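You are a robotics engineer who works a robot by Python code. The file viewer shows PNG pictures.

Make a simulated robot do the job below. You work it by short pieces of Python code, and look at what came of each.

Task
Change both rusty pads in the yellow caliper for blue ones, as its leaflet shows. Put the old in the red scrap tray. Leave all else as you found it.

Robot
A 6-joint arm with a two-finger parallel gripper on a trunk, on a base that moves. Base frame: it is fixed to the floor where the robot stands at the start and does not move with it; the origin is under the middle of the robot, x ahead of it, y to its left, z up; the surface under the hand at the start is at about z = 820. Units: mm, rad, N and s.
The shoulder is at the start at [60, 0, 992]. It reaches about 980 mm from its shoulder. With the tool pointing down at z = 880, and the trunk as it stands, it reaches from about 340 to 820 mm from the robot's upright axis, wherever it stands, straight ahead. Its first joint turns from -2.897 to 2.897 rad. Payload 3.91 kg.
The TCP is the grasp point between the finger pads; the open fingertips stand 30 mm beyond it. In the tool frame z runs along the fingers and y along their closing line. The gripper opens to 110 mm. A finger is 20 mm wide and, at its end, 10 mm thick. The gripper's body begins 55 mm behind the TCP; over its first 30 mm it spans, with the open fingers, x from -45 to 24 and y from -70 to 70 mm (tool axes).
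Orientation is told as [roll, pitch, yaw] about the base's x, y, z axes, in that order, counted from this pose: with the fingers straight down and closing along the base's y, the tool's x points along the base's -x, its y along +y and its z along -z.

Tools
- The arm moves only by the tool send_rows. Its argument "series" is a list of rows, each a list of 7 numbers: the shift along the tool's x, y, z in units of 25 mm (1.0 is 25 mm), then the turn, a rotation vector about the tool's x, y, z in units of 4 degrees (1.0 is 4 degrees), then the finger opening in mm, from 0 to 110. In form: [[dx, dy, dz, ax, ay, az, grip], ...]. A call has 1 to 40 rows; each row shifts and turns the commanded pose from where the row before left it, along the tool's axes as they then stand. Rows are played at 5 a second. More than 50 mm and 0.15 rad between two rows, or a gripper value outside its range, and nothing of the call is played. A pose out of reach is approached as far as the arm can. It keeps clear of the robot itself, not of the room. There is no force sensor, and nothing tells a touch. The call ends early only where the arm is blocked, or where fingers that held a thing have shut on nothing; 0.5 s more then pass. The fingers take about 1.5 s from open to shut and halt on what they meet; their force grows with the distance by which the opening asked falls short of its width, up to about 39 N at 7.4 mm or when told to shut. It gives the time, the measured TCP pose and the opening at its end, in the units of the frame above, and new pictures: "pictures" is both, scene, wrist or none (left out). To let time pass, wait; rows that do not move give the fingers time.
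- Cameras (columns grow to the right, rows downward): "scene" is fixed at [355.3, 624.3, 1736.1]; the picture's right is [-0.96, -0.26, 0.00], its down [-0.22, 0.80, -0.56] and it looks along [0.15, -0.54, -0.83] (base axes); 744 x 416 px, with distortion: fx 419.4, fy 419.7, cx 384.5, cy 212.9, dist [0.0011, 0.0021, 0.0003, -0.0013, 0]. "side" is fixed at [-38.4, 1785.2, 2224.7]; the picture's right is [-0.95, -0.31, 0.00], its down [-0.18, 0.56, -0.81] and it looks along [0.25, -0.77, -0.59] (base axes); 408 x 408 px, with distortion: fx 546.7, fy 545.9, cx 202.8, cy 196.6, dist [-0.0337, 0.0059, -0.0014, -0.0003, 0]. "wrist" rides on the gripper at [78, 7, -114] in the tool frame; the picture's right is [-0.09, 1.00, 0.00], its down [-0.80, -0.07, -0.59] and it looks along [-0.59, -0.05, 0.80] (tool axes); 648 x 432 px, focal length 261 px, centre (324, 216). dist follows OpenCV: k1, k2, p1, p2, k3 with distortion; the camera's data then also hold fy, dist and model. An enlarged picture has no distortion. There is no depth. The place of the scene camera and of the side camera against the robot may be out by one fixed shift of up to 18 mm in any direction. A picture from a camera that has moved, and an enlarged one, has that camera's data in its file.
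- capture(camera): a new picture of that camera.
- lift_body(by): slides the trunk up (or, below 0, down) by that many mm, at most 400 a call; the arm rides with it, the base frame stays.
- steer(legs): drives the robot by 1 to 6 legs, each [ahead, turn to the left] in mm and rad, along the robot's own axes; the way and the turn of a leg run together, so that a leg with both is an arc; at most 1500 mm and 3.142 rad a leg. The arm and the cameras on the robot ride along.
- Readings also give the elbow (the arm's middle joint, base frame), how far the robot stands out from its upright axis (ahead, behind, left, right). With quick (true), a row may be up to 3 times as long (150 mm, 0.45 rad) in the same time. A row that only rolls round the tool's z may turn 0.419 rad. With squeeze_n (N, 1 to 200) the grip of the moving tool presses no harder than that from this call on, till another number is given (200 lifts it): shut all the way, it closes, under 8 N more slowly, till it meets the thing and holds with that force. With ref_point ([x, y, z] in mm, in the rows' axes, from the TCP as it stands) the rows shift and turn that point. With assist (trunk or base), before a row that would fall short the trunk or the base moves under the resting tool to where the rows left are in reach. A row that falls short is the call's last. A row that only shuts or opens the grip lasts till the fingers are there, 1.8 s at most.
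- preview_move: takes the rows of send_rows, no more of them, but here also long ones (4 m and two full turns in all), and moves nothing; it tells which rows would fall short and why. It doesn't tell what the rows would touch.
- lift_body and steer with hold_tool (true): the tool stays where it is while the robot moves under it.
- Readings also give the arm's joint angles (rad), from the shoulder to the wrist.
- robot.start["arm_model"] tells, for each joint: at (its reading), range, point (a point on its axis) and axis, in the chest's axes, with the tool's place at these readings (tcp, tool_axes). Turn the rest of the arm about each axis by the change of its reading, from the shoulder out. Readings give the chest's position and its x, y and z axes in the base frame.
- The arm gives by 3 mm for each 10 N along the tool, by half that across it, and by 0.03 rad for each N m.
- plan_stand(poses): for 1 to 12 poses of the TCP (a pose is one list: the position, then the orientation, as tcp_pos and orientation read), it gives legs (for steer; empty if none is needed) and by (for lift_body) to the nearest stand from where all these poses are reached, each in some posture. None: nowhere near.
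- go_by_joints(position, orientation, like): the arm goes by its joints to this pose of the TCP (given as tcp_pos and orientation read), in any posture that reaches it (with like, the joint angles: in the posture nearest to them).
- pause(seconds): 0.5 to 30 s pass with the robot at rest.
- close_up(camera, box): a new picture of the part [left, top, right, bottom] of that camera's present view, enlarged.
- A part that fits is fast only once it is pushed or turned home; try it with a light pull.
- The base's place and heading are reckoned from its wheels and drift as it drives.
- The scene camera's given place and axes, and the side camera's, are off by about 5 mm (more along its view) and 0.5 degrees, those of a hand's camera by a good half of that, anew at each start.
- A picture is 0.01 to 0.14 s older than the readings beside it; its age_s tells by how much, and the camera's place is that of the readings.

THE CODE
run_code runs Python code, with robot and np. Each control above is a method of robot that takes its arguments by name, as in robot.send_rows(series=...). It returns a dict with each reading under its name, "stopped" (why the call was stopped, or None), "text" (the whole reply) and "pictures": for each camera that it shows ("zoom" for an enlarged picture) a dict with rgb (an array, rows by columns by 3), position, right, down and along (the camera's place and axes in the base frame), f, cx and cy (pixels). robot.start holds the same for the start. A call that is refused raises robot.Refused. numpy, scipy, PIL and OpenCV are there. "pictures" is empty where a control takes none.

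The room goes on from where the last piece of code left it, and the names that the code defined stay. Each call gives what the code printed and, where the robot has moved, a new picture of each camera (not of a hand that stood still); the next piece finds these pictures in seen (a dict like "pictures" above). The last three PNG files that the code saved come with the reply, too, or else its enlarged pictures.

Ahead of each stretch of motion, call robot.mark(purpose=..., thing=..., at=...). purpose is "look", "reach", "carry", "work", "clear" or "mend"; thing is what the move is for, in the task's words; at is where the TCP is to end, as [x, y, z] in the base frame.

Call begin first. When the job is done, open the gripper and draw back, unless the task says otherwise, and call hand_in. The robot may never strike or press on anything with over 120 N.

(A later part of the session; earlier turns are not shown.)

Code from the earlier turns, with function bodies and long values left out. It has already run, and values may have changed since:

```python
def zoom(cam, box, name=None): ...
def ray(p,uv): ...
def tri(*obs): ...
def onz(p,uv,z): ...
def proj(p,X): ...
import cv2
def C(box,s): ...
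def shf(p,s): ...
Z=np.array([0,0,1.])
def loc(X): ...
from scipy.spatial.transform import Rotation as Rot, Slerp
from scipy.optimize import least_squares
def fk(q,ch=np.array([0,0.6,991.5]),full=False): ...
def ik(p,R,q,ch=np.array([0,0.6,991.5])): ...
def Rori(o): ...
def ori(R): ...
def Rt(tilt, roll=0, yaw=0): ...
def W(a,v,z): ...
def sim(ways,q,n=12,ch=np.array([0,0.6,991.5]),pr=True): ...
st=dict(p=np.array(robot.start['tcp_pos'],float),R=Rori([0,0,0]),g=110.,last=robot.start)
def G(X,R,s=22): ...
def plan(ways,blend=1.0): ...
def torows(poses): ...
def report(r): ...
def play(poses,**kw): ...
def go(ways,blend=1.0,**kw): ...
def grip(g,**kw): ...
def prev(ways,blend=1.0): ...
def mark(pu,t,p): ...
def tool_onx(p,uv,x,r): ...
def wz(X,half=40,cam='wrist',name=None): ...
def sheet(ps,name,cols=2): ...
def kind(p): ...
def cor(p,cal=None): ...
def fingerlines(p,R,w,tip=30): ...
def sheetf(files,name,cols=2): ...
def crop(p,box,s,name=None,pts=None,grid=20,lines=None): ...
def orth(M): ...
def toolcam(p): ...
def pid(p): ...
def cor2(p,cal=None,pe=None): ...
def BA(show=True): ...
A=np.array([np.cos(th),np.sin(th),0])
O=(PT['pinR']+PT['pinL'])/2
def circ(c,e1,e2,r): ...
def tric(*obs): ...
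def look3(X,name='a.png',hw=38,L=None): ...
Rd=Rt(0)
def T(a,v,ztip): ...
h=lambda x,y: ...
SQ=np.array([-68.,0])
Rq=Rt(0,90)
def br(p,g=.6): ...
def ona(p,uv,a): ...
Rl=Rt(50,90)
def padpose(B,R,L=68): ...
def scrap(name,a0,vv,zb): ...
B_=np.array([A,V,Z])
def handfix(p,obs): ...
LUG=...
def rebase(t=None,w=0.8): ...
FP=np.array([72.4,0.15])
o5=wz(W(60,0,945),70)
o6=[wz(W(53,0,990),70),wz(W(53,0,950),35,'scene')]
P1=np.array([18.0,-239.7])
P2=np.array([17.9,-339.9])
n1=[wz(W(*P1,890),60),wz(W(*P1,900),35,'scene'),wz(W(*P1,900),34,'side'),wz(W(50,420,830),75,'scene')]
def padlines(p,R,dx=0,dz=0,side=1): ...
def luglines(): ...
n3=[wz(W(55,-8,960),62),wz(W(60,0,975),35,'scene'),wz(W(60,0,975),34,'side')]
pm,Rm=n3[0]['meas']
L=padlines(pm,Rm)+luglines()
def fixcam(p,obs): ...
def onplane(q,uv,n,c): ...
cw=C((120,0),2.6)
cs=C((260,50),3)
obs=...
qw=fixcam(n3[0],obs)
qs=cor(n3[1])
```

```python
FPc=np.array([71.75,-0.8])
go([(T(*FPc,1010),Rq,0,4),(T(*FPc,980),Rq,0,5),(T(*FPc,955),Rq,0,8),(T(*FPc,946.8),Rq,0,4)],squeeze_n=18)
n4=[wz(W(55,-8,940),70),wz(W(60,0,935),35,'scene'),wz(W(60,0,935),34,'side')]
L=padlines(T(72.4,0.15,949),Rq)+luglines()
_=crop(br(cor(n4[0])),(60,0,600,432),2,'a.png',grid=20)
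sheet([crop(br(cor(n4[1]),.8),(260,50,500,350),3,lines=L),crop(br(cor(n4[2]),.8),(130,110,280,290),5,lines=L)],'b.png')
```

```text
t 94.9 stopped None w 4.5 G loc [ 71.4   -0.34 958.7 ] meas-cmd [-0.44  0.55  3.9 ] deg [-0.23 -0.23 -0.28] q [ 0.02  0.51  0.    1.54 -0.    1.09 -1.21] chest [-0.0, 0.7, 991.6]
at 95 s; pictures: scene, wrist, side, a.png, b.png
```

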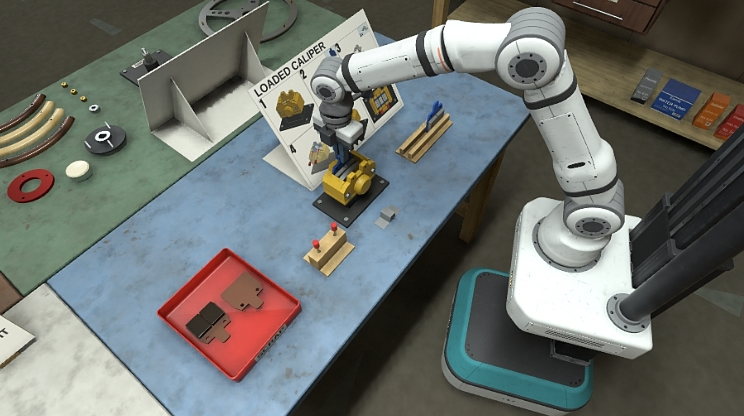

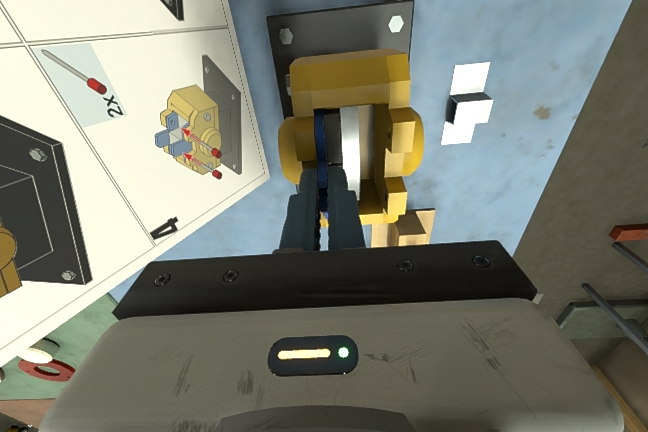

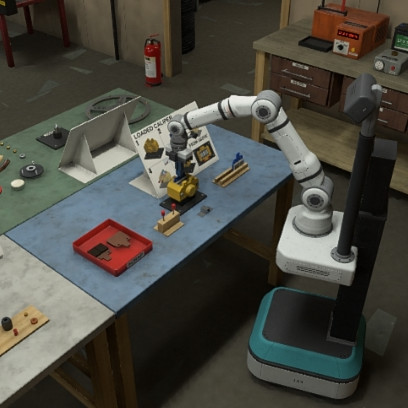

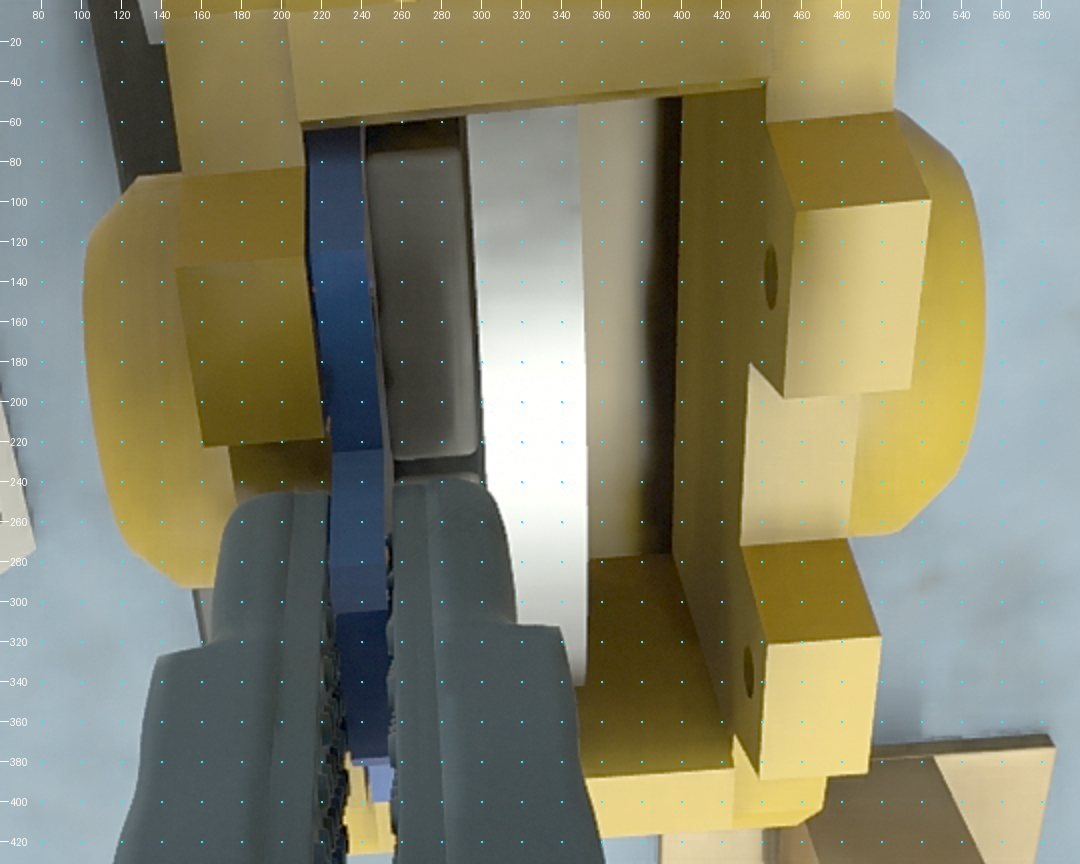

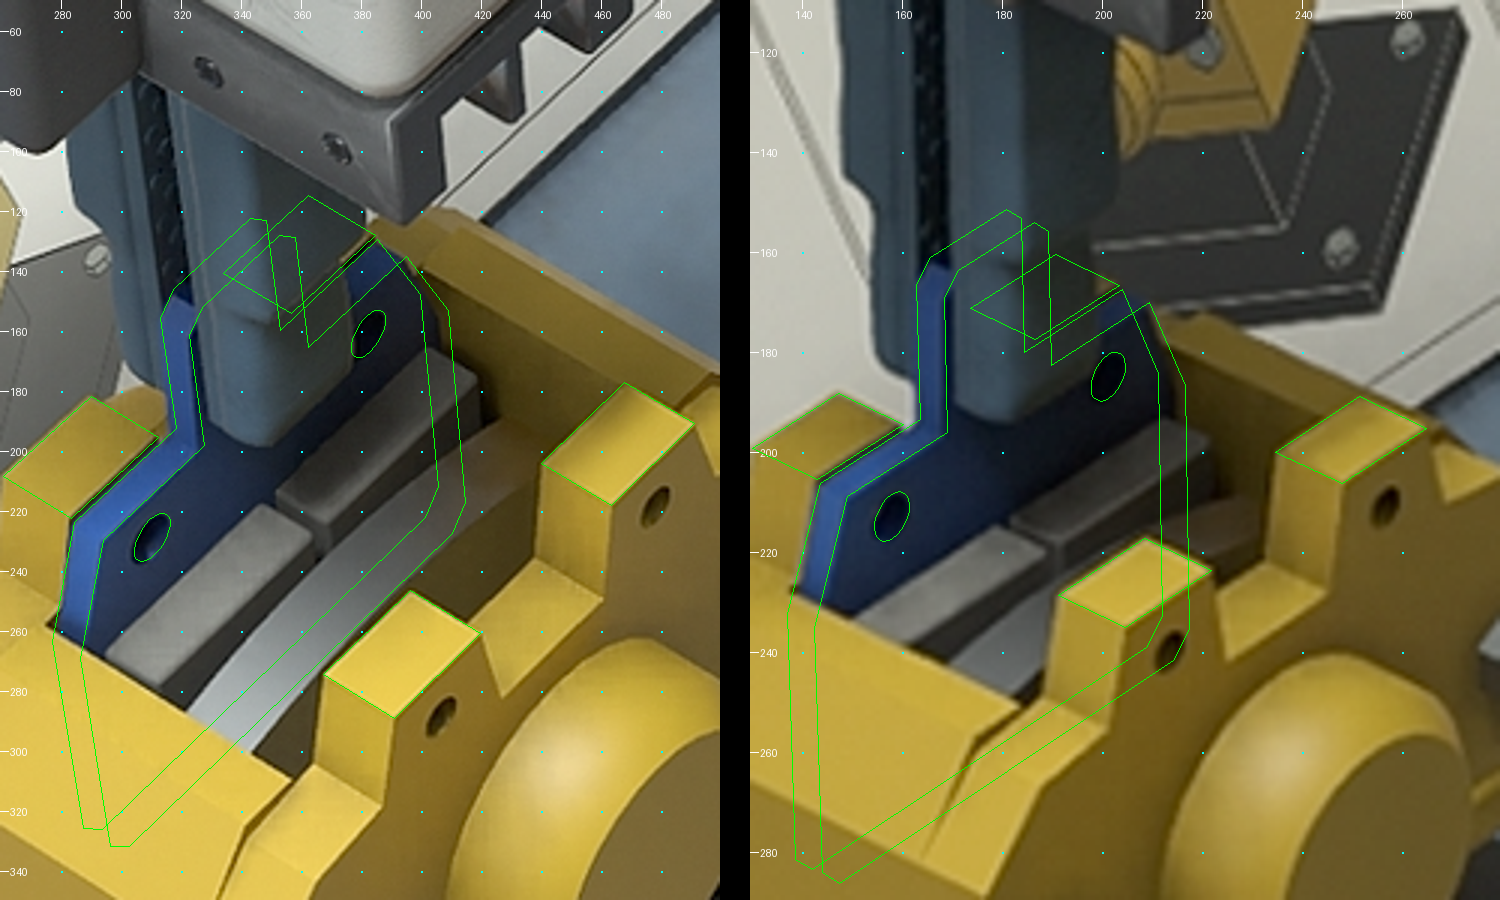

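```python
mark('clear','first blue pad',T(*FPc,985))
grip(20)
st['p']=st['p']+B_.T@[0,0.4,0.8]
mark('reach','second blue pad',T(*P2,897.6))
go([(T(FPc[0],-0.4,984),Rq,20,12),(T(50,-150,985),Rq,20,35),(T(P2[0],P2[1]+8,952),Rq,20,35),(T(*P2,926),Rq,20,12)],squeeze_n=200)
n5=[wz(W(*P2,890),60),wz(W(*P2,900),35,'scene'),wz(W(*P2,900),34,'side'),wz(W(60,0,935),35,'scene')]
sheet(n5,'a.png')
```

```text
t 95.7 stopped None w 19.4 G loc [ 71.25  -0.18 955.4 ] meas-cmd [-0.44  0.55  0.6 ] deg [ 0.17  0.17 -0.17] q [ 0.02  0.51  0.    1.54  0.01  1.09 -1.21] chest [0.1, 0.6, 991.5]
t 99.4 stopped None w 19.4 G loc [  18.56 -340.38  933.6 ] meas-cmd [ 0.72 -0.59 -0.4 ] deg [ 0.29  0.17 -0.17] q [ 0.66  0.38  0.    1.83  0.01  0.94 -1.85] chest [-0.0, 0.5, 991.5]
at 99 s; pictures: scene, wrist, side, a.png
```

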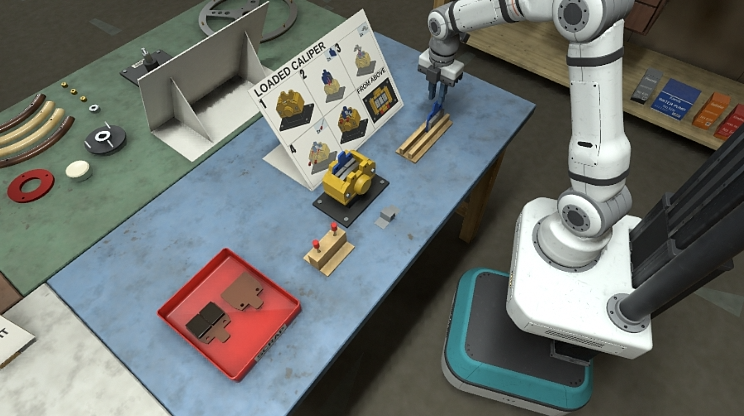

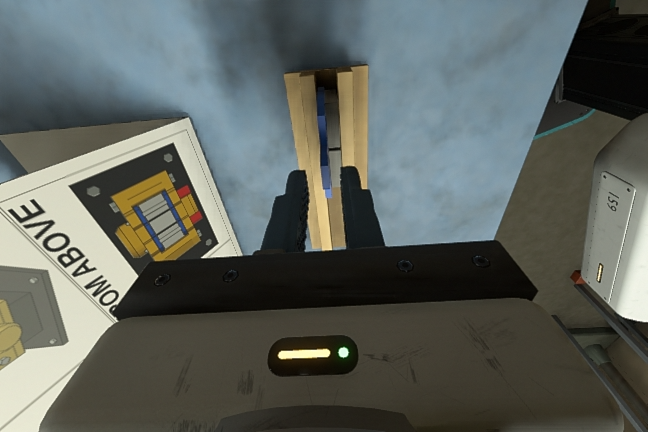

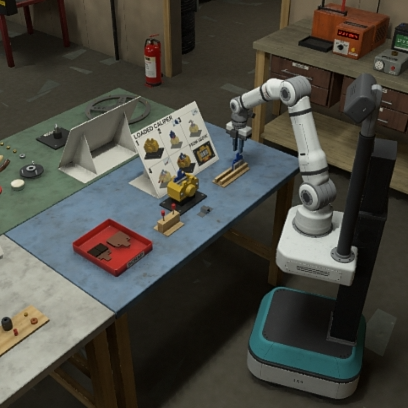

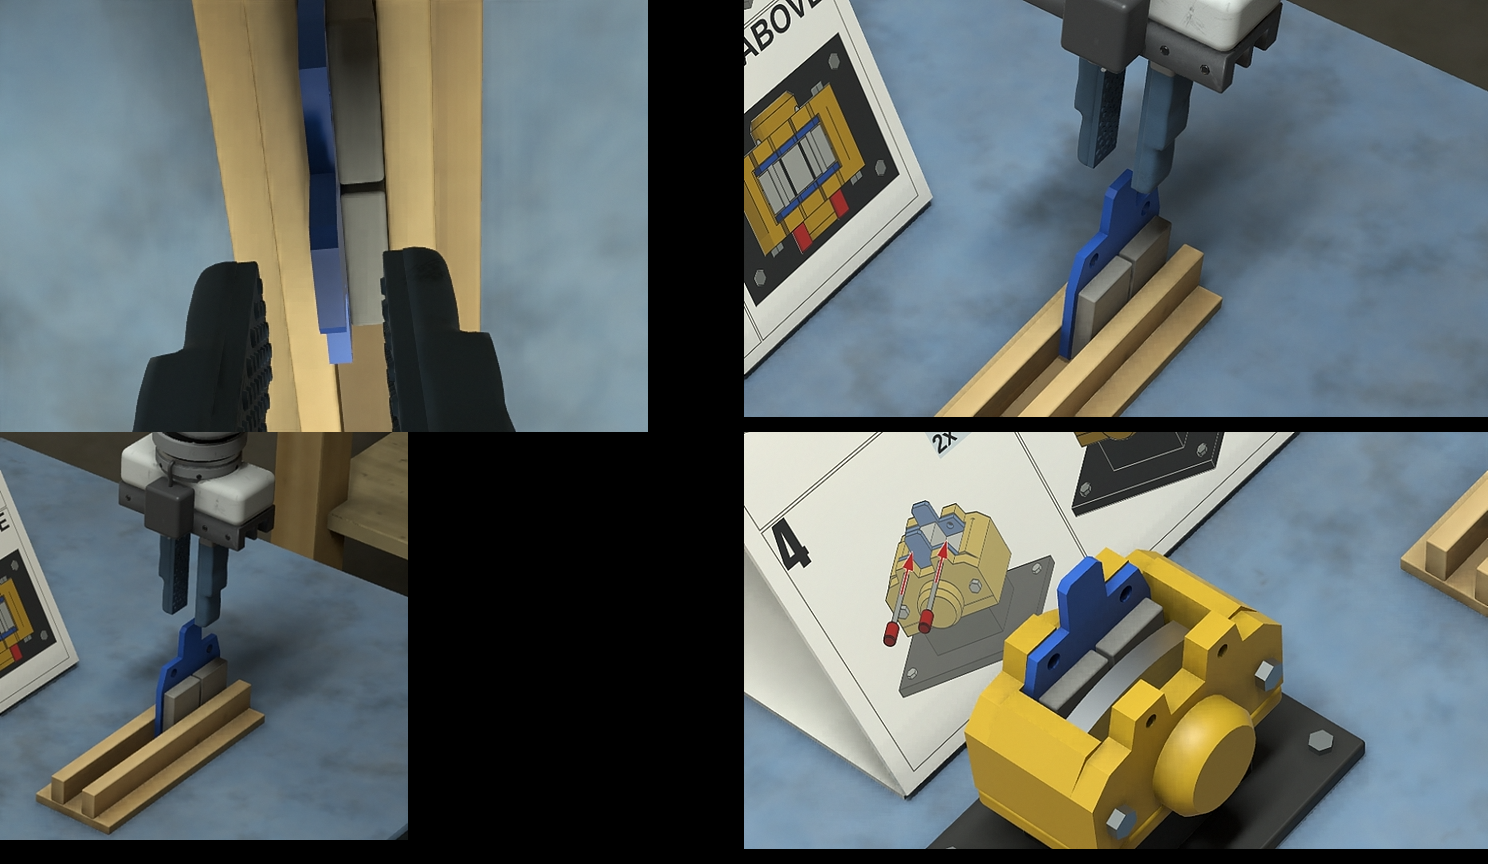

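```python
go([(T(P2[0]-.4,P2[1],912),Rq,20,8),(T(P2[0]-.4,P2[1],897.6),Rq,20,8)])
grip(0)
assert 3<st['last']['width']<6
Rn=Rt(0,-90);NP=np.array([34.0,0.15])
mark('carry','second blue pad',T(*NP,949))
go([(T(P2[0]-.4,P2[1],912),Rq,0,7),(T(*P2,942),Rq,0,15),(T(22,-215,995),Rt(0,0),0,28),(T(30,-75,1028),Rn,0,28),(T(NP[0],-8,1028),Rn,0,25),(T(*NP,1019),Rn,0,6)])
n6=[wz(W(50,8,960),62),wz(W(40,0,975),35,'scene'),wz(W(40,0,975),34,'side')]
pm,Rm=n6[0]['meas'];L=padlines(st['p'],st['R'],side=-1)+luglines()
_=crop(br(cor(n6[0])),(120,0,520,432),2.6,'a.png',grid=20)
sheet([crop(br(cor(n6[1]),.8),(260,50,500,350),3,lines=L),crop(br(cor(n6[2]),.8),(130,110,280,290),5,lines=L)],'b.png')
```

```text
t 101.1 stopped None w 19.4 G loc [  18.45 -339.61  904.6 ] meas-cmd [ 1.01  0.23 -1.  ] deg [ 0.17  0.17 -0.17] q [ 0.66  0.41  0.    1.86  0.01  0.87 -1.85] chest [0.1, 0.5, 991.5]
t 101.8 stopped None w 4.5 G loc [  16.18 -340.94  905.2 ] meas-cmd [-1.26 -1.1  -0.4 ] deg [ 0.17  0.17 -0.17] q [ 0.66  0.41  0.    1.86  0.01  0.87 -1.85] chest [-0.0, 0.5, 991.5]
t 109.3 stopped None w 4.5 G loc [  33.65    2.06 1027.2 ] meas-cmd [-0.42  1.95  0.2 ] deg [-0.11 -0.17 -0.02] q [-0.01  0.37  0.    1.57 -0.    1.2   1.96] chest [0.3, 0.6, 991.5]
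at 109 s; pictures: scene, wrist, side, a.png, b.png
```

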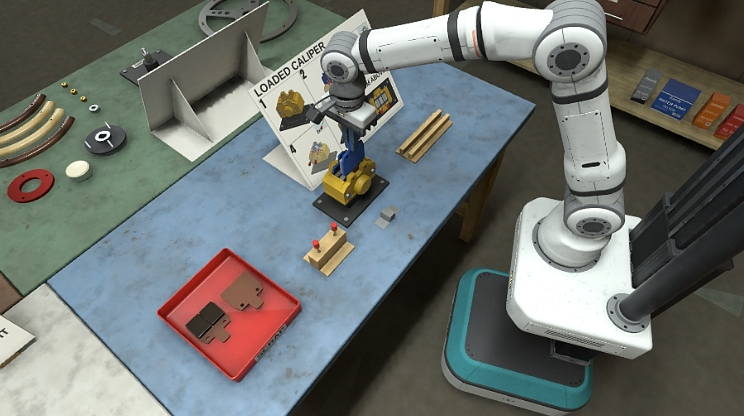

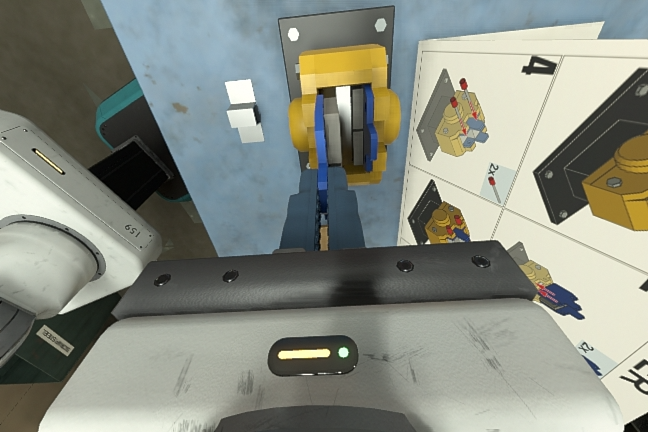

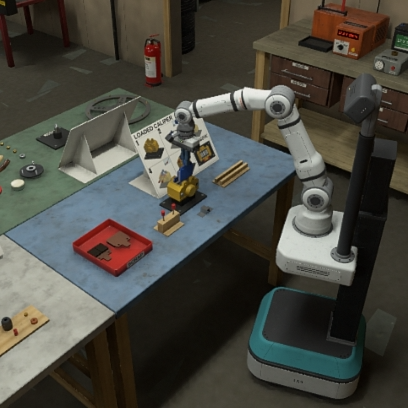

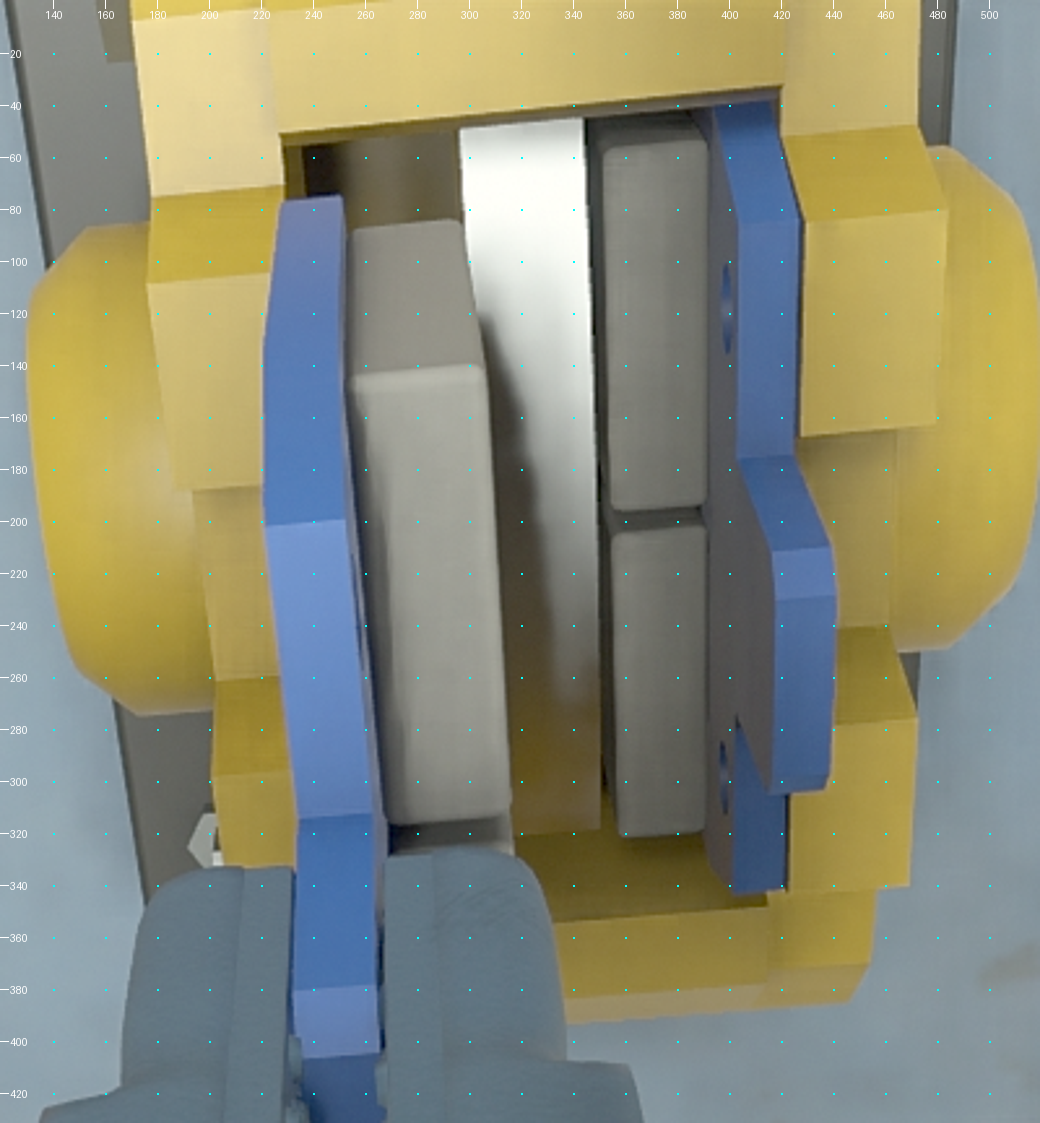

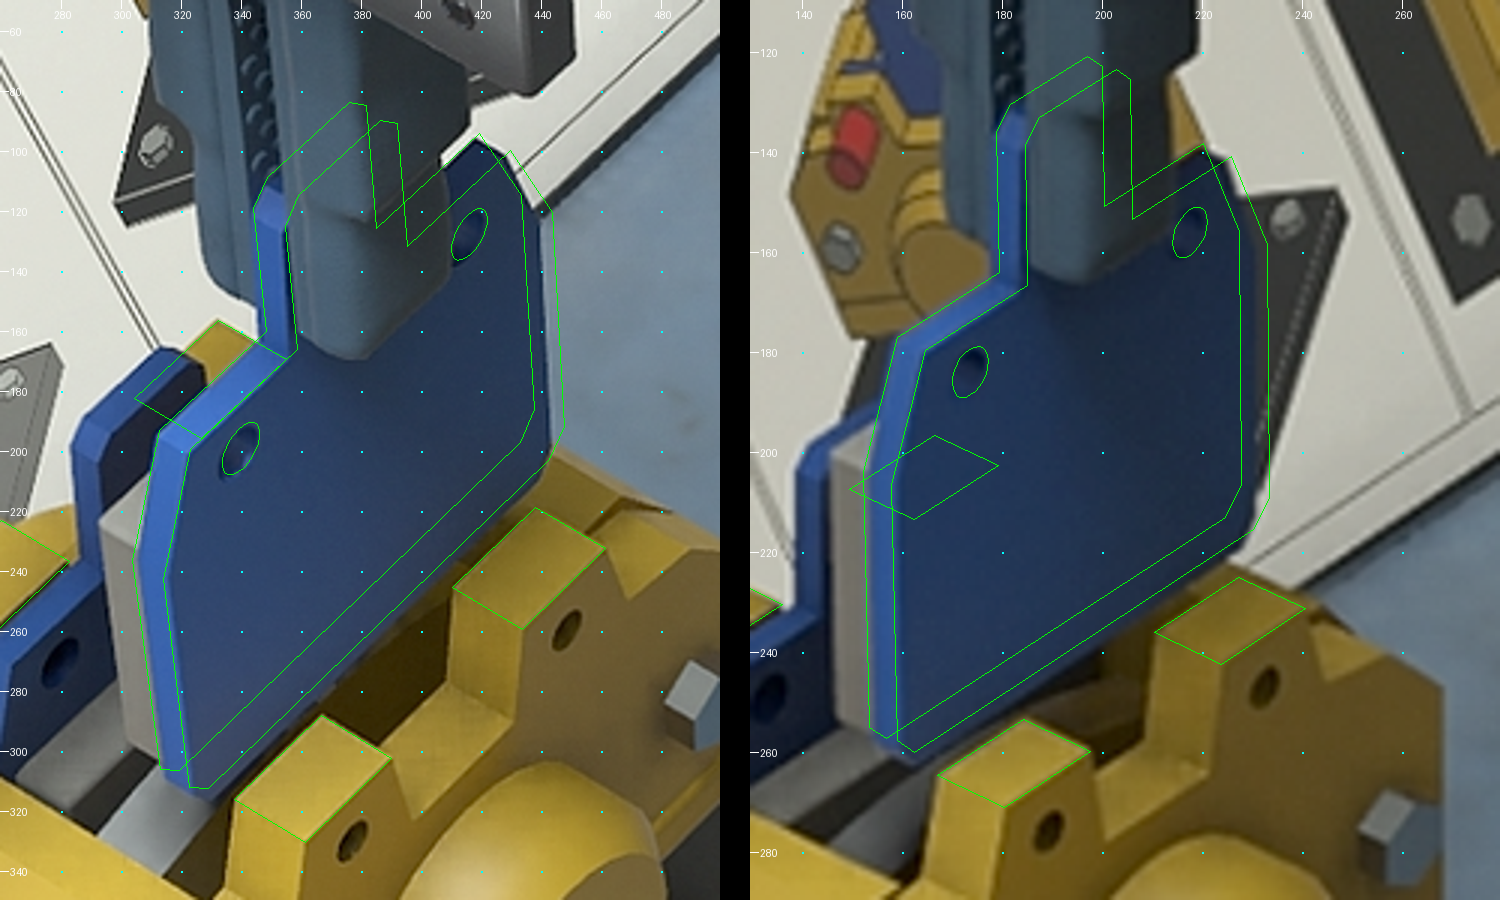

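```python
obs=[(LUG[k],cw(*xy)) for k,xy in {('F','f',32.2):(947,208),('F','n',32.2):(804,222),('F','f',14.15):(936,424),('F','n',14.15):(801,437),('F','f',-13.8):(917,717),('F','f',-31.9):(909,885),('F','n',-31.9):(789,894),('N','n',32.2):(147,284),('N','n',14.15):(172,492),('N','n',-13.8):(211,775)}.items()]
t=handfix(n6[0],obs);qw=fixcam(n6[0],obs);qs=cor(n6[1])
for n,a_,b_ in [('shL back',(264,526),(191,450)),('shL front',(345,519),(161,432)),('tab back',(298,818),(294,351))]:
    X,e=tri((qw,cw(*a_)),(qs,cs(*b_)));print(n,loc(X),e)
for xy in [(241,449),(467,234)]: print('hole',onplane(qs,cs(*xy),A,31.4))
for xy in [(281,201),(341,195),(458,220)]: print('bottom',onplane(qw,cw(*xy),Z,954))
for xy in [(298,818),(370,812),(264,526)]: print('shoulder',onplane(qw,cw(*xy),Z,1014.7))
for xy in [(460,128),(583,118),(600,829)]: print('disc',onplane(qw,cw(*xy),Z,915))
for xy in [(280,133),(781,85),(767,906)]: print('slot',onplane(qw,cw(*xy),Z,931.9))
for xy in [(727,308),(724,777)]: print('far pad holes',onplane(qw,cw(*xy),Z,937))
```

```text
fix [  33.61    1.78 1048.25] reading [  33.58    2.1  1049.2 ] cmd [  34.      0.15 1049.  ] res 1.3
shL back [  30.92   32.96 1015.78] [0.3, 0.3]
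shL front [  35.99   32.85 1015.57] [0.3, 0.3]
tab back [  31.02   12.9  1016.  ] [0.6, 0.6]
hole [  31.4    23.26 1007.11]
hole [  31.4   -22.29 1007.65]
bottom [ 31.29  39.49 954.  ]
bottom [ 36.24  39.51 954.  ]
bottom [ 45.68  36.76 954.  ]
shoulder [  31.08   12.89 1014.7 ]
shoulder [  36.    12.9 1014.7]
shoulder [  30.96   32.89 1014.7 ]
disc [ 47.29  36.58 915.  ]
disc [ 59.05  36.41 915.  ]
disc [ 58.78 -37.51 915.  ]
slot [ 30.8   40.65 931.9 ]
slot [ 75.31  40.59 931.9 ]
slot [ 75.38 -40.09 931.9 ]
far pad holes [ 70.02  23.52 937.  ]
far pad holes [ 69.99 -22.3  937.  ]
at 109 s; pictures: none, as the robot has not moved
```

```python
NPc=np.array([34.45,-0.6])
go([(T(*NPc,1017),Rn,0,2),(T(*NPc,980),Rn,0,5),(T(*NPc,955),Rn,0,8),(T(*NPc,947.6),Rn,0,4)],squeeze_n=18)
n7=[wz(W(50,8,940),70),wz(W(50,0,935),35,'scene'),wz(W(50,0,935),34,'side')]
L=padlines(T(33.8,0.15,949),Rn,side=-1)+luglines()
_=crop(br(cor(n7[0])),(60,0,600,432),2,'a.png',grid=20)
sheet([crop(br(cor(n7[1]),.8),(260,50,500,350),3,lines=L),crop(br(cor(n7[2]),.8),(130,110,280,290),5,lines=L)],'b.png')
sq=[wz(W(*SQ,830),38),wz(W(*SQ,830),35,'scene')];sheet(sq,'c.png')
```

```text
t 112.7 stopped None w 4.6 G loc [ 34.54  -0.91 957.5 ] meas-cmd [-0.   -0.29  1.9 ] deg [-0.06 -0.23 -0.02] q [-0.    0.43  0.    1.68  0.    1.03  1.95] chest [-0.1, 0.9, 991.6]
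at 113 s; pictures: scene, wrist, side, a.png, b.png, c.png
```

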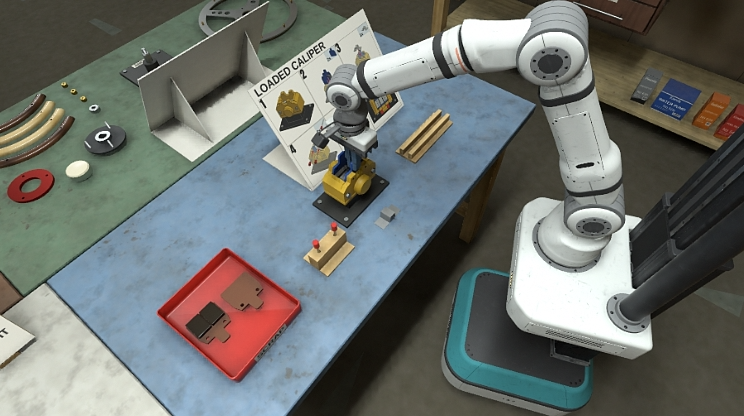

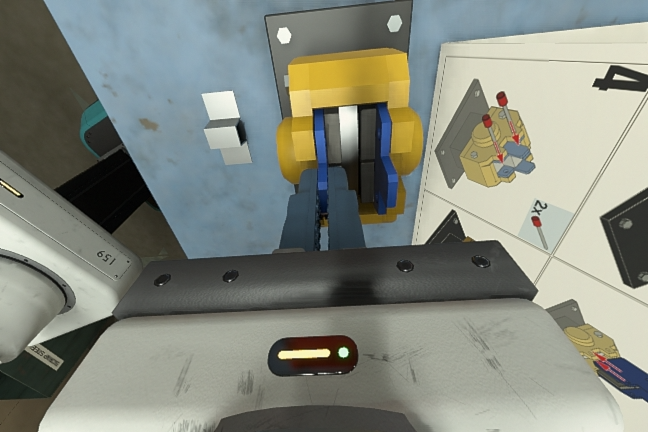

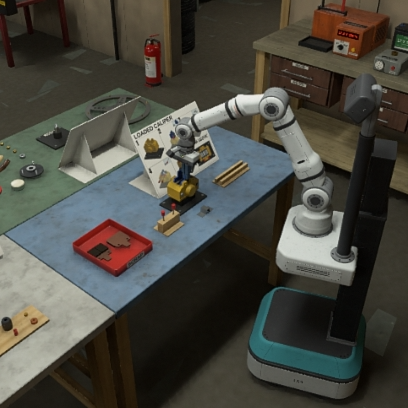

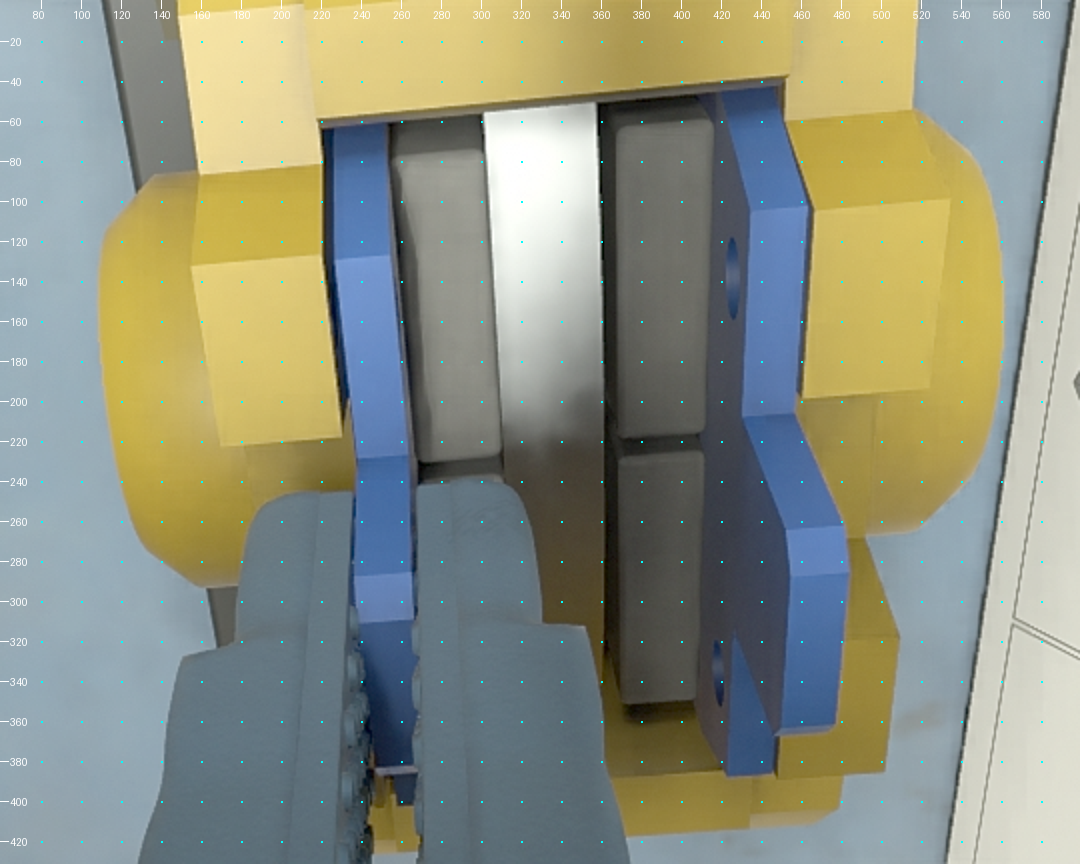

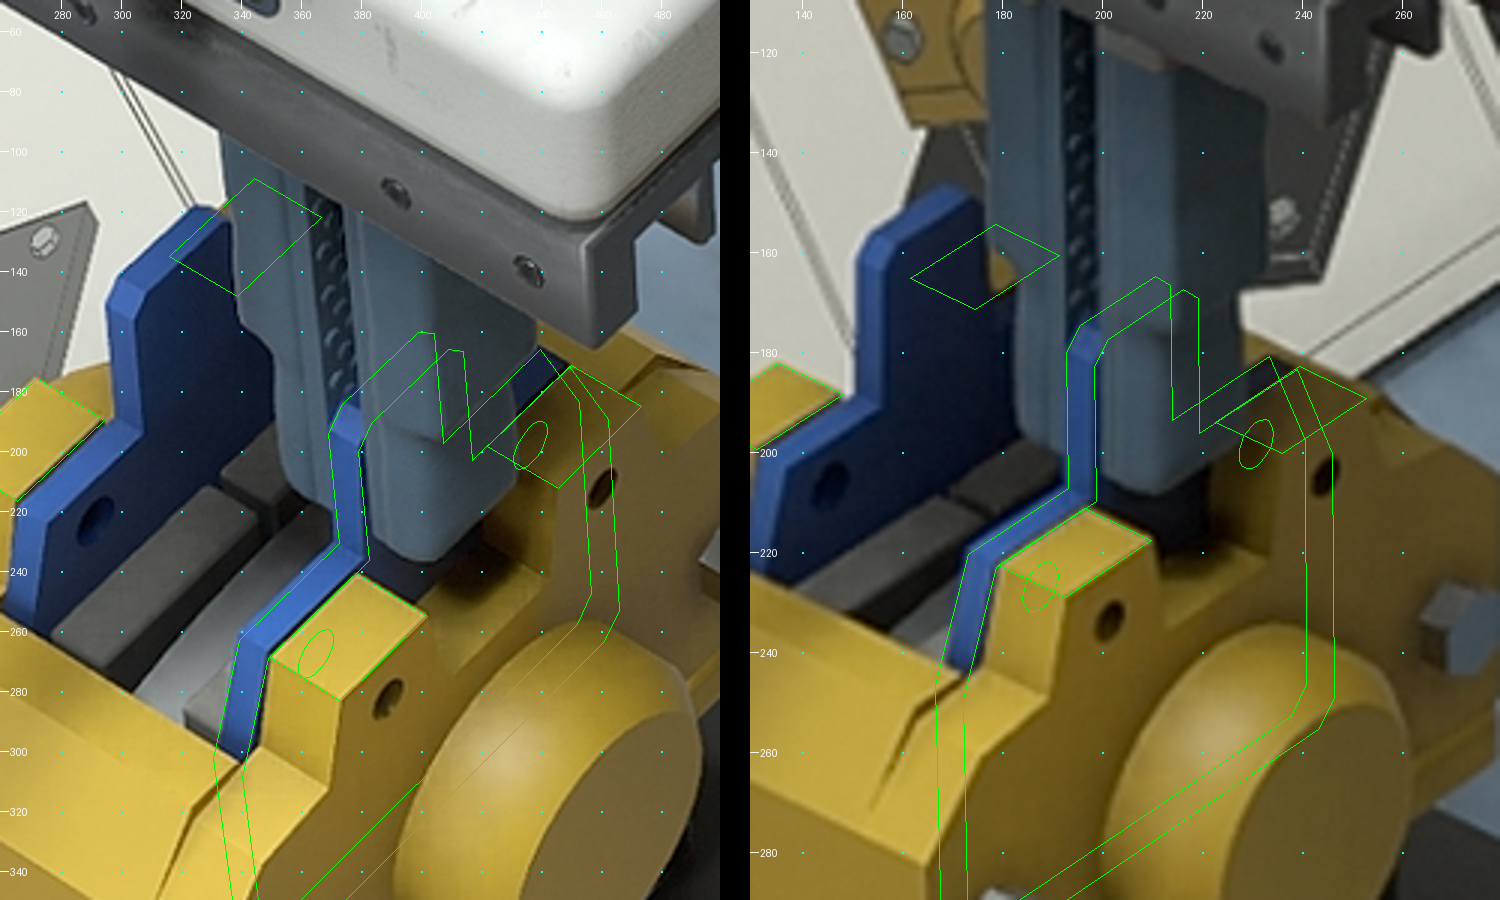

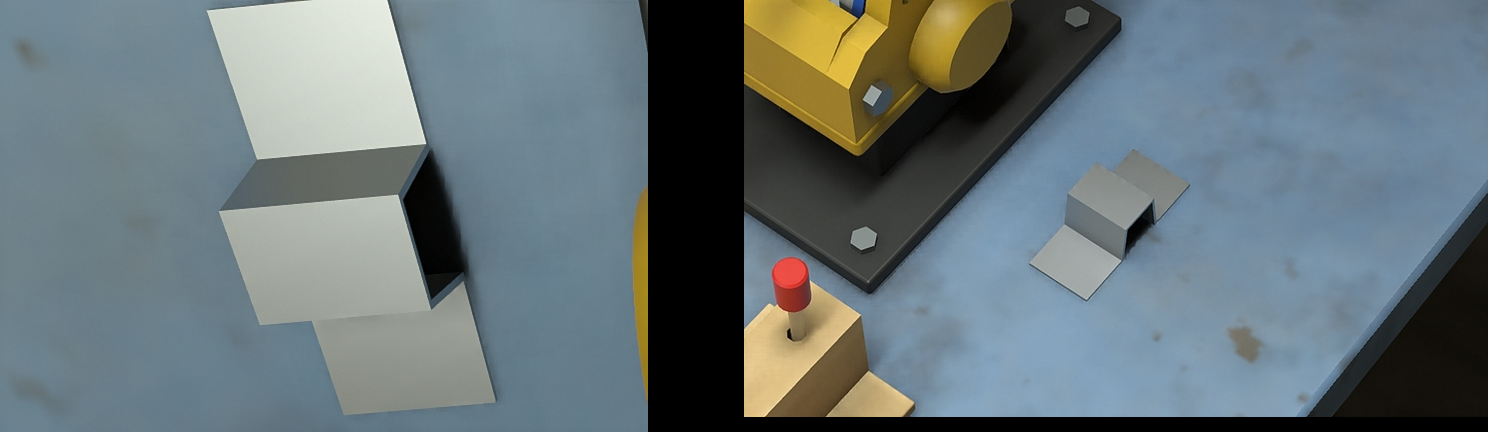

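```python
c7=C((60,0),2)
obs=[(LUG[k],c7(*xy)) for k,xy in {('F','f',32.2):(950,198),('F','n',32.2):(814,210),('F','f',14.15):(929,388),('F','n',14.15):(804,398),('F','f',-13.8):(900,635),('F','f',-31.9):(884,771),('F','n',-31.9):(778,778),('N','n',32.2):(191,268),('N','n',14.15):(221,446),('N','f',14.15):(341,437),('N','f',32.2):(321,256)}.items()]
t=handfix(n7[0],obs);qw=fixcam(n7[0],obs);e_=qw['position']-cor(n7[0])['position']
for xy in [(335,259),(390,255),(408,455),(750,210),(743,417),(727,776)]: print('plate',onplane(qw,c7(*xy),Z,945.2))
Xs=[]
for a_,b_ in [((219,211),(384,229)),((399,194),(324,193)),((431,309),(353,165)),((261,325),(411,199))]:
    X,e=tri((shf(cor(sq[0]),e_),a_),(cor(sq[1]),b_));Xs.append(loc(X));print('spring',loc(X),e,onplane(shf(cor(sq[0]),e_),a_,Z,842.5))
SQm=np.mean(Xs,0)[:2];print(SQm);assert np.abs(SQm-SQ).max()<3
mark('clear','second blue pad',T(*NPc,985))
grip(20)
mark('reach','pad spring',T(*SQm,826))
go([(T(*NPc,984),Rn,20,12),(T(-45,0,975),Rt(0,-55),28,25),(T(*SQm,875),Rd,36,28),(T(*SQm,845),Rd,36,14),(T(*SQm,826),Rd,36,7)])
grip(0,squeeze_n=22)
assert 20<st['last']['width']<26
SP=np.array([53.3,0.0])
mark('carry','pad spring',T(*SP,930.5))
go([(T(*SQm,845),Rd,0,10),(T(*SQm,945),Rd,0,28),(T(-35,0,990),Rd,0,28),(T(SP[0]-5,SP[1],990),Rd,0,22),(T(*SP,981),Rd,0,6)])
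s5=[wz(W(53,0,975),60),wz(W(53,0,975),35,'scene'),wz(W(53,0,975),34,'side')]
_=crop(br(cor(s5[0])),(0,0,648,432),2,'a.png',grid=20)
sheet([crop(br(cor(s5[1]),.8),(260,100,500,350),3),crop(br(cor(s5[2]),.8),(130,120,280,270),5)],'b.png')
```

```text
fix [ 34.36  -0.47 978.47] reading [ 34.45  -0.89 979.5 ] cmd [ 34.45  -0.6  977.6 ] res 1.9
plate [ 31.81  31.45 945.2 ]
plate [ 36.9   31.37 945.2 ]
plate [ 36.95  11.44 945.2 ]
plate [ 69.79  32.61 945.2 ]
plate [ 69.97  12.6  945.2 ]
plate [ 69.94 -30.93 945.2 ]
spring [-82.11   8.18 840.21] [0.4, 0.4] [-80.8    9.26 842.5 ]
spring [-50.63   8.59 840.12] [0.2, 0.2] [-49.71   9.41 842.5 ]
spring [-51.16 -11.78 838.61] [0.2, 0.2] [-49.83 -10.64 842.5 ]
spring [-81.98 -11.92 839.61] [0.0, 0.0] [-80.59 -10.91 842.5 ]
[-66.47  -1.73]
t 113.5 stopped None w 19.7 G loc [ 34.89  -0.45 955.4 ] meas-cmd [ 0.35  0.17 -0.2 ] deg [-0.06 -0.23 -0.02] q [-0.    0.43  0.    1.68 -0.    1.03  1.95] chest [0.1, 0.5, 991.5]
t 118.6 stopped None w 34.8 G loc [-64.83  -0.48 834.6 ] meas-cmd [1.67 1.25 0.6 ] deg [ 0.    0.06 -0.07] q [-0.09  0.43  0.    2.09  0.    0.62  0.46] chest [-0.0, 0.6, 991.5]
t 119.8 stopped None w 22.6 G loc [-64.79  -0.57 834.3 ] meas-cmd [1.7  1.16 0.3 ] deg [ 0.    0.06 -0.07] q [-0.08  0.43  0.    2.09  0.    0.62  0.46] chest [-0.0, 0.6, 991.5]
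t 123.3 stopped None w 22.6 G loc [ 53.3   -0.18 987.5 ] meas-cmd [ 0.02 -0.18 -1.5 ] deg [ 0.    0.06 -0.07] q [0.01 0.44 0.   1.57 0.   1.13 0.37] chest [0.1, 0.6, 991.5]
at 123 s; pictures: scene, wrist, side, a.png, b.png
```

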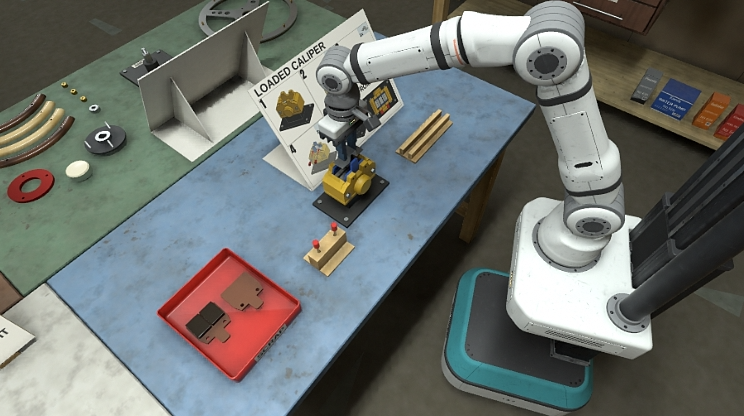

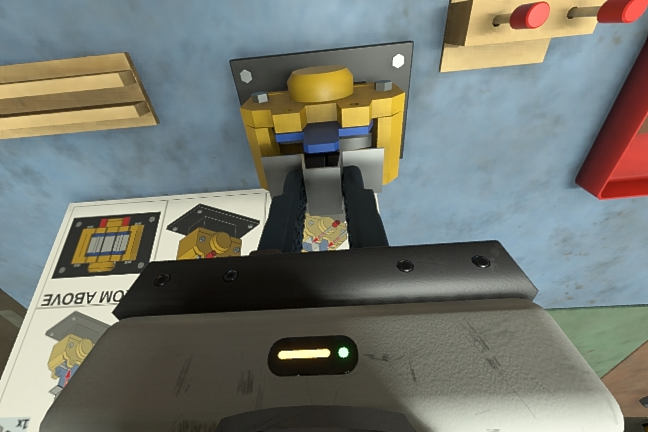

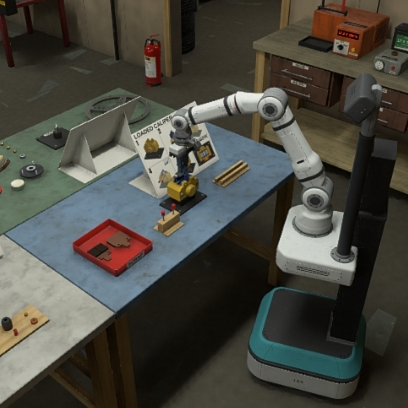

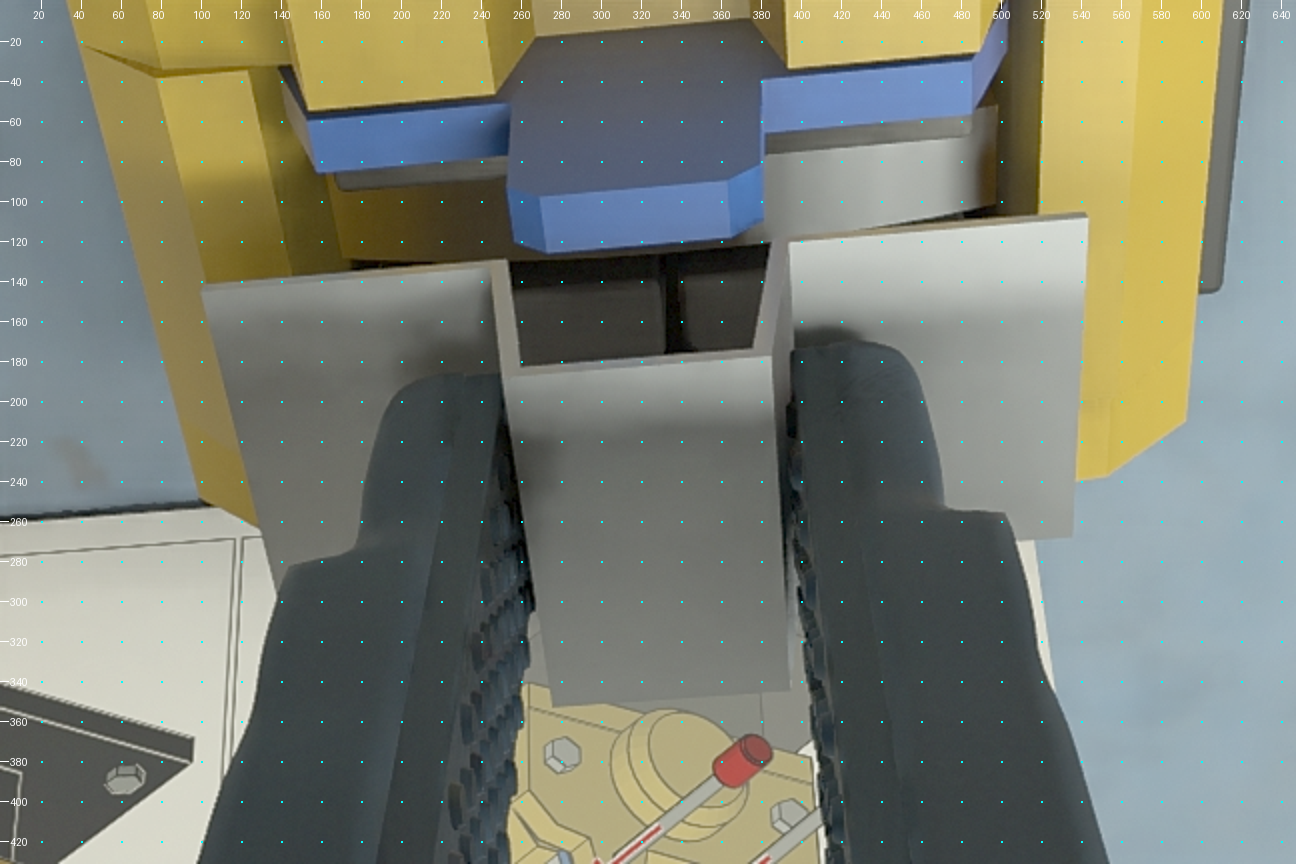

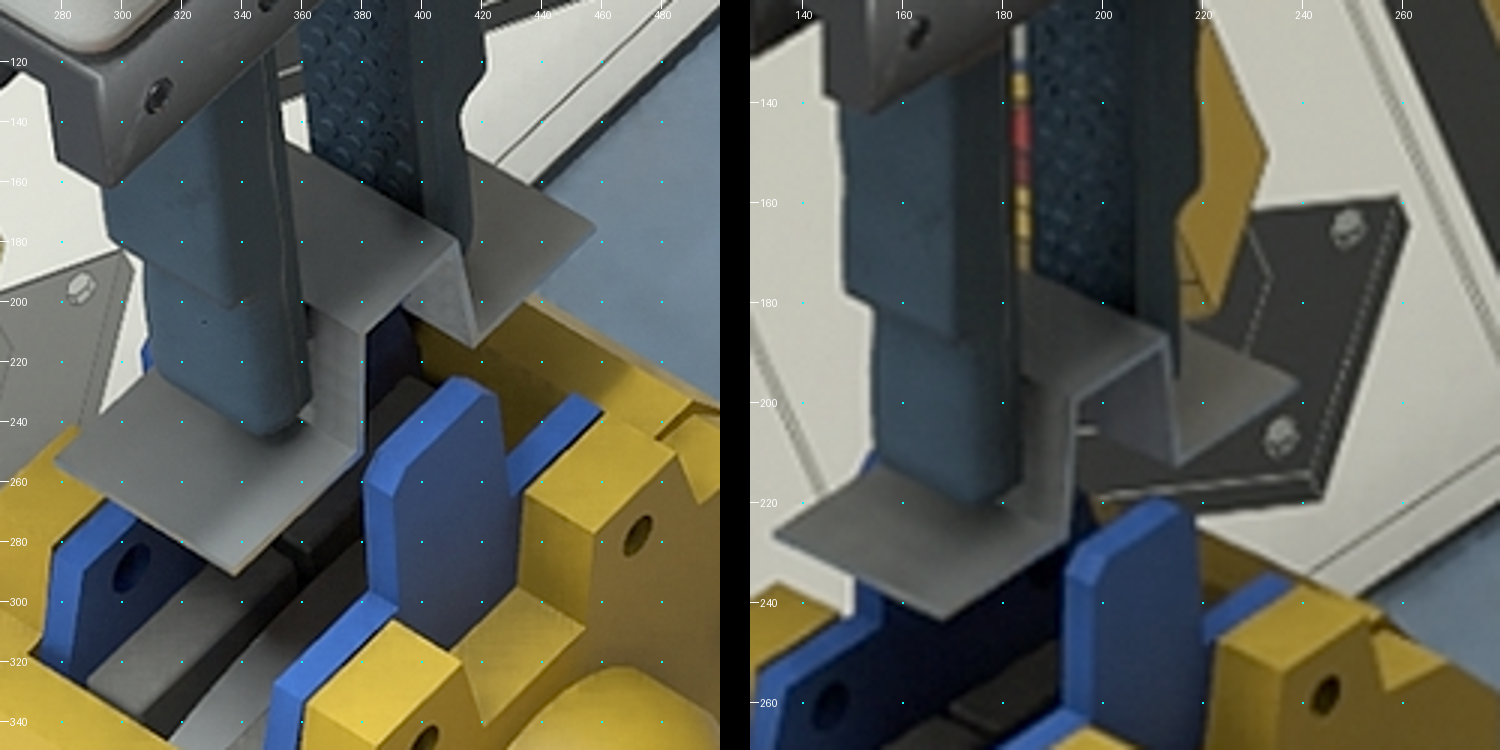

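```python
c5=C((260,100),3)
obs=[(LUG[k],h(*xy)) for k,xy in {('N','f',-31.9):(307,111),('N','f',-13.8):(494,94),('N','f',14.15):(787,69),('N','f',32.2):(977,52)}.items()]
t=handfix(s5[0],obs);qw=fixcam(s5[0],obs);qs=cor(s5[1])
for n,a_,b_ in [('wNL',(1087,218),(235,572)),('wNR',(203,292),(598,228)),('wFL',(1072,538),(53,460)),('hNL',(771,356),(363,332)),('hNR',(502,377),(456,237)),('tabFL',(731,237),(377,446)),('tabFR',(547,254),(457,377)),('tabNL',(727,181),(404,463))]:
    X,e=tri((qw,h(*a_)),(qs,c5(*b_)));print(n,loc(X),e)
for xy in [(1087,218),(203,292),(1072,538),(275,590)]: print('wing',onplane(qw,h(*xy),Z,975.3))
for xy in [(771,356),(502,377),(789,691),(552,707)]: print('hat',onplane(qw,h(*xy),Z,996.3))
for xy in [(731,237),(547,254)]: print('tab',onplane(qw,h(*xy),Z,970))
for xy in [(971,114),(319,173)]: print('shoulder',onplane(qw,h(*xy),Z,945.2))
```

```text
fix [  53.19    0.05 1009.29] reading [  53.32   -0.18 1009.5 ] cmd [  53.3   -0.  1011. ] res 0.5
wNL [ 36.02  37.45 974.27] [0.2, 0.2]
wNR [ 36.13 -37.67 974.16] [0.3, 0.3]
wFL [ 67.09  37.53 974.56] [0.0, 0.0]
hNL [ 35.25  10.11 996.93] [0.3, 0.3]
hNR [ 35.84  -9.99 996.61] [0.1, 0.1]
tabFL [ 36.67   7.85 971.15] [0.1, 0.1]
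tabFR [ 36.72  -8.23 970.46] [0.3, 0.3]
tabNL [ 31.88   7.87 971.03] [0.2, 0.2]
wing [ 35.75  37.29 975.3 ]
wing [ 35.98 -37.21 975.3 ]
wing [ 66.67  37.39 975.3 ]
wing [ 66.12 -37.3  975.3 ]
hat [ 35.84  10.18 996.3 ]
hat [ 35.85 -10.05 996.3 ]
hat [ 66.72  10.12 996.3 ]
hat [ 66.71  -9.98 996.3 ]
tab [ 37.07   7.84 970.  ]
tab [ 37.26  -8.18 970.  ]
shoulder [ 36.8   31.66 945.2 ]
shoulder [ 37.21 -32.01 945.2 ]
at 123 s; pictures: none, as the robot has not moved
```

```python
SPc=np.array([55.3,0.1])
go([(T(*SPc,980),Rd,0,2)],blend=0.4)
s6=[wz(W(53,0,975),60),wz(W(53,0,975),35,'scene'),wz(W(53,0,975),34,'side')]
def track(p0,p1,uv,guess=None,r=14,S=22):
    a=cv2.cvtColor(br(p0)['rgb'],cv2.COLOR_RGB2BGR).astype(np.float32);b=cv2.cvtColor(br(p1)['rgb'],cv2.COLOR_RGB2BGR).astype(np.float32)
    g=np.array(uv if guess is None else guess,float)
    tp=cv2.getRectSubPix(a,(2*r+1,2*r+1),tuple(map(float,uv)));im=cv2.getRectSubPix(b,(2*(r+S)+1,)*2,tuple(map(float,g)))
    m=cv2.matchTemplate(im,tp,cv2.TM_CCOEFF_NORMED);_,mx,_,(x,y)=cv2.minMaxLoc(m)
    sub=lambda l,c,r_:0.5*(l-r_)/(l-2*c+r_)
    dx=sub(*m[y,x-1:x+2]) if 0<x<2*S else 0;dy=sub(*m[y-1:y+2,x]) if 0<y<2*S else 0
    return g+[x+dx-S,y+dy-S]
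obs6=[(X,track(s5[0],s6[0],uv)) for X,uv in obs]
t=handfix(s6[0],obs6);qw=fixcam(s6[0],obs6);qs=cor(s6[1])
for n,a_,b_ in [('wNL',(1087,218),(235,572)),('wNR',(203,292),(598,228)),('wFL',(1072,538),(53,460)),('hNL',(771,356),(363,332)),('tabFL',(731,237),(377,446))]:
    X,e=tri((qw,track(s5[0],s6[0],h(*a_))),(qs,track(s5[1],s6[1],c5(*b_),r=6,S=8)));print(n,loc(X),e)
_=crop(br(cor(s6[0])),(0,0,648,432),2,'a.png',grid=20)
```

```text
t 123.9 stopped None w 22.6 G loc [ 54.32  -0.85 988.3 ] meas-cmd [-0.96 -0.95  0.3 ] deg [ 0.    0.06 -0.07] q [0.01 0.44 0.   1.56 0.   1.14 0.37] chest [-0.0, 0.6, 991.5]
fix [  55.01   -0.3  1008.95] reading [  54.34   -0.85 1010.3 ] cmd [  55.3    0.1 1010. ] res 0.5
wNL [ 38.21  37.22 973.76] [0.2, 0.2]
wNR [ 38.3  -37.97 973.62] [0.3, 0.3]
wFL [ 68.59  37.25 974.24] [0.6, 0.6]
hNL [ 37.48   9.84 996.29] [0.3, 0.3]
tabFL [ 38.3    7.8  967.95] [0.3, 0.3]
at 124 s; pictures: scene, wrist, side, a.png
```

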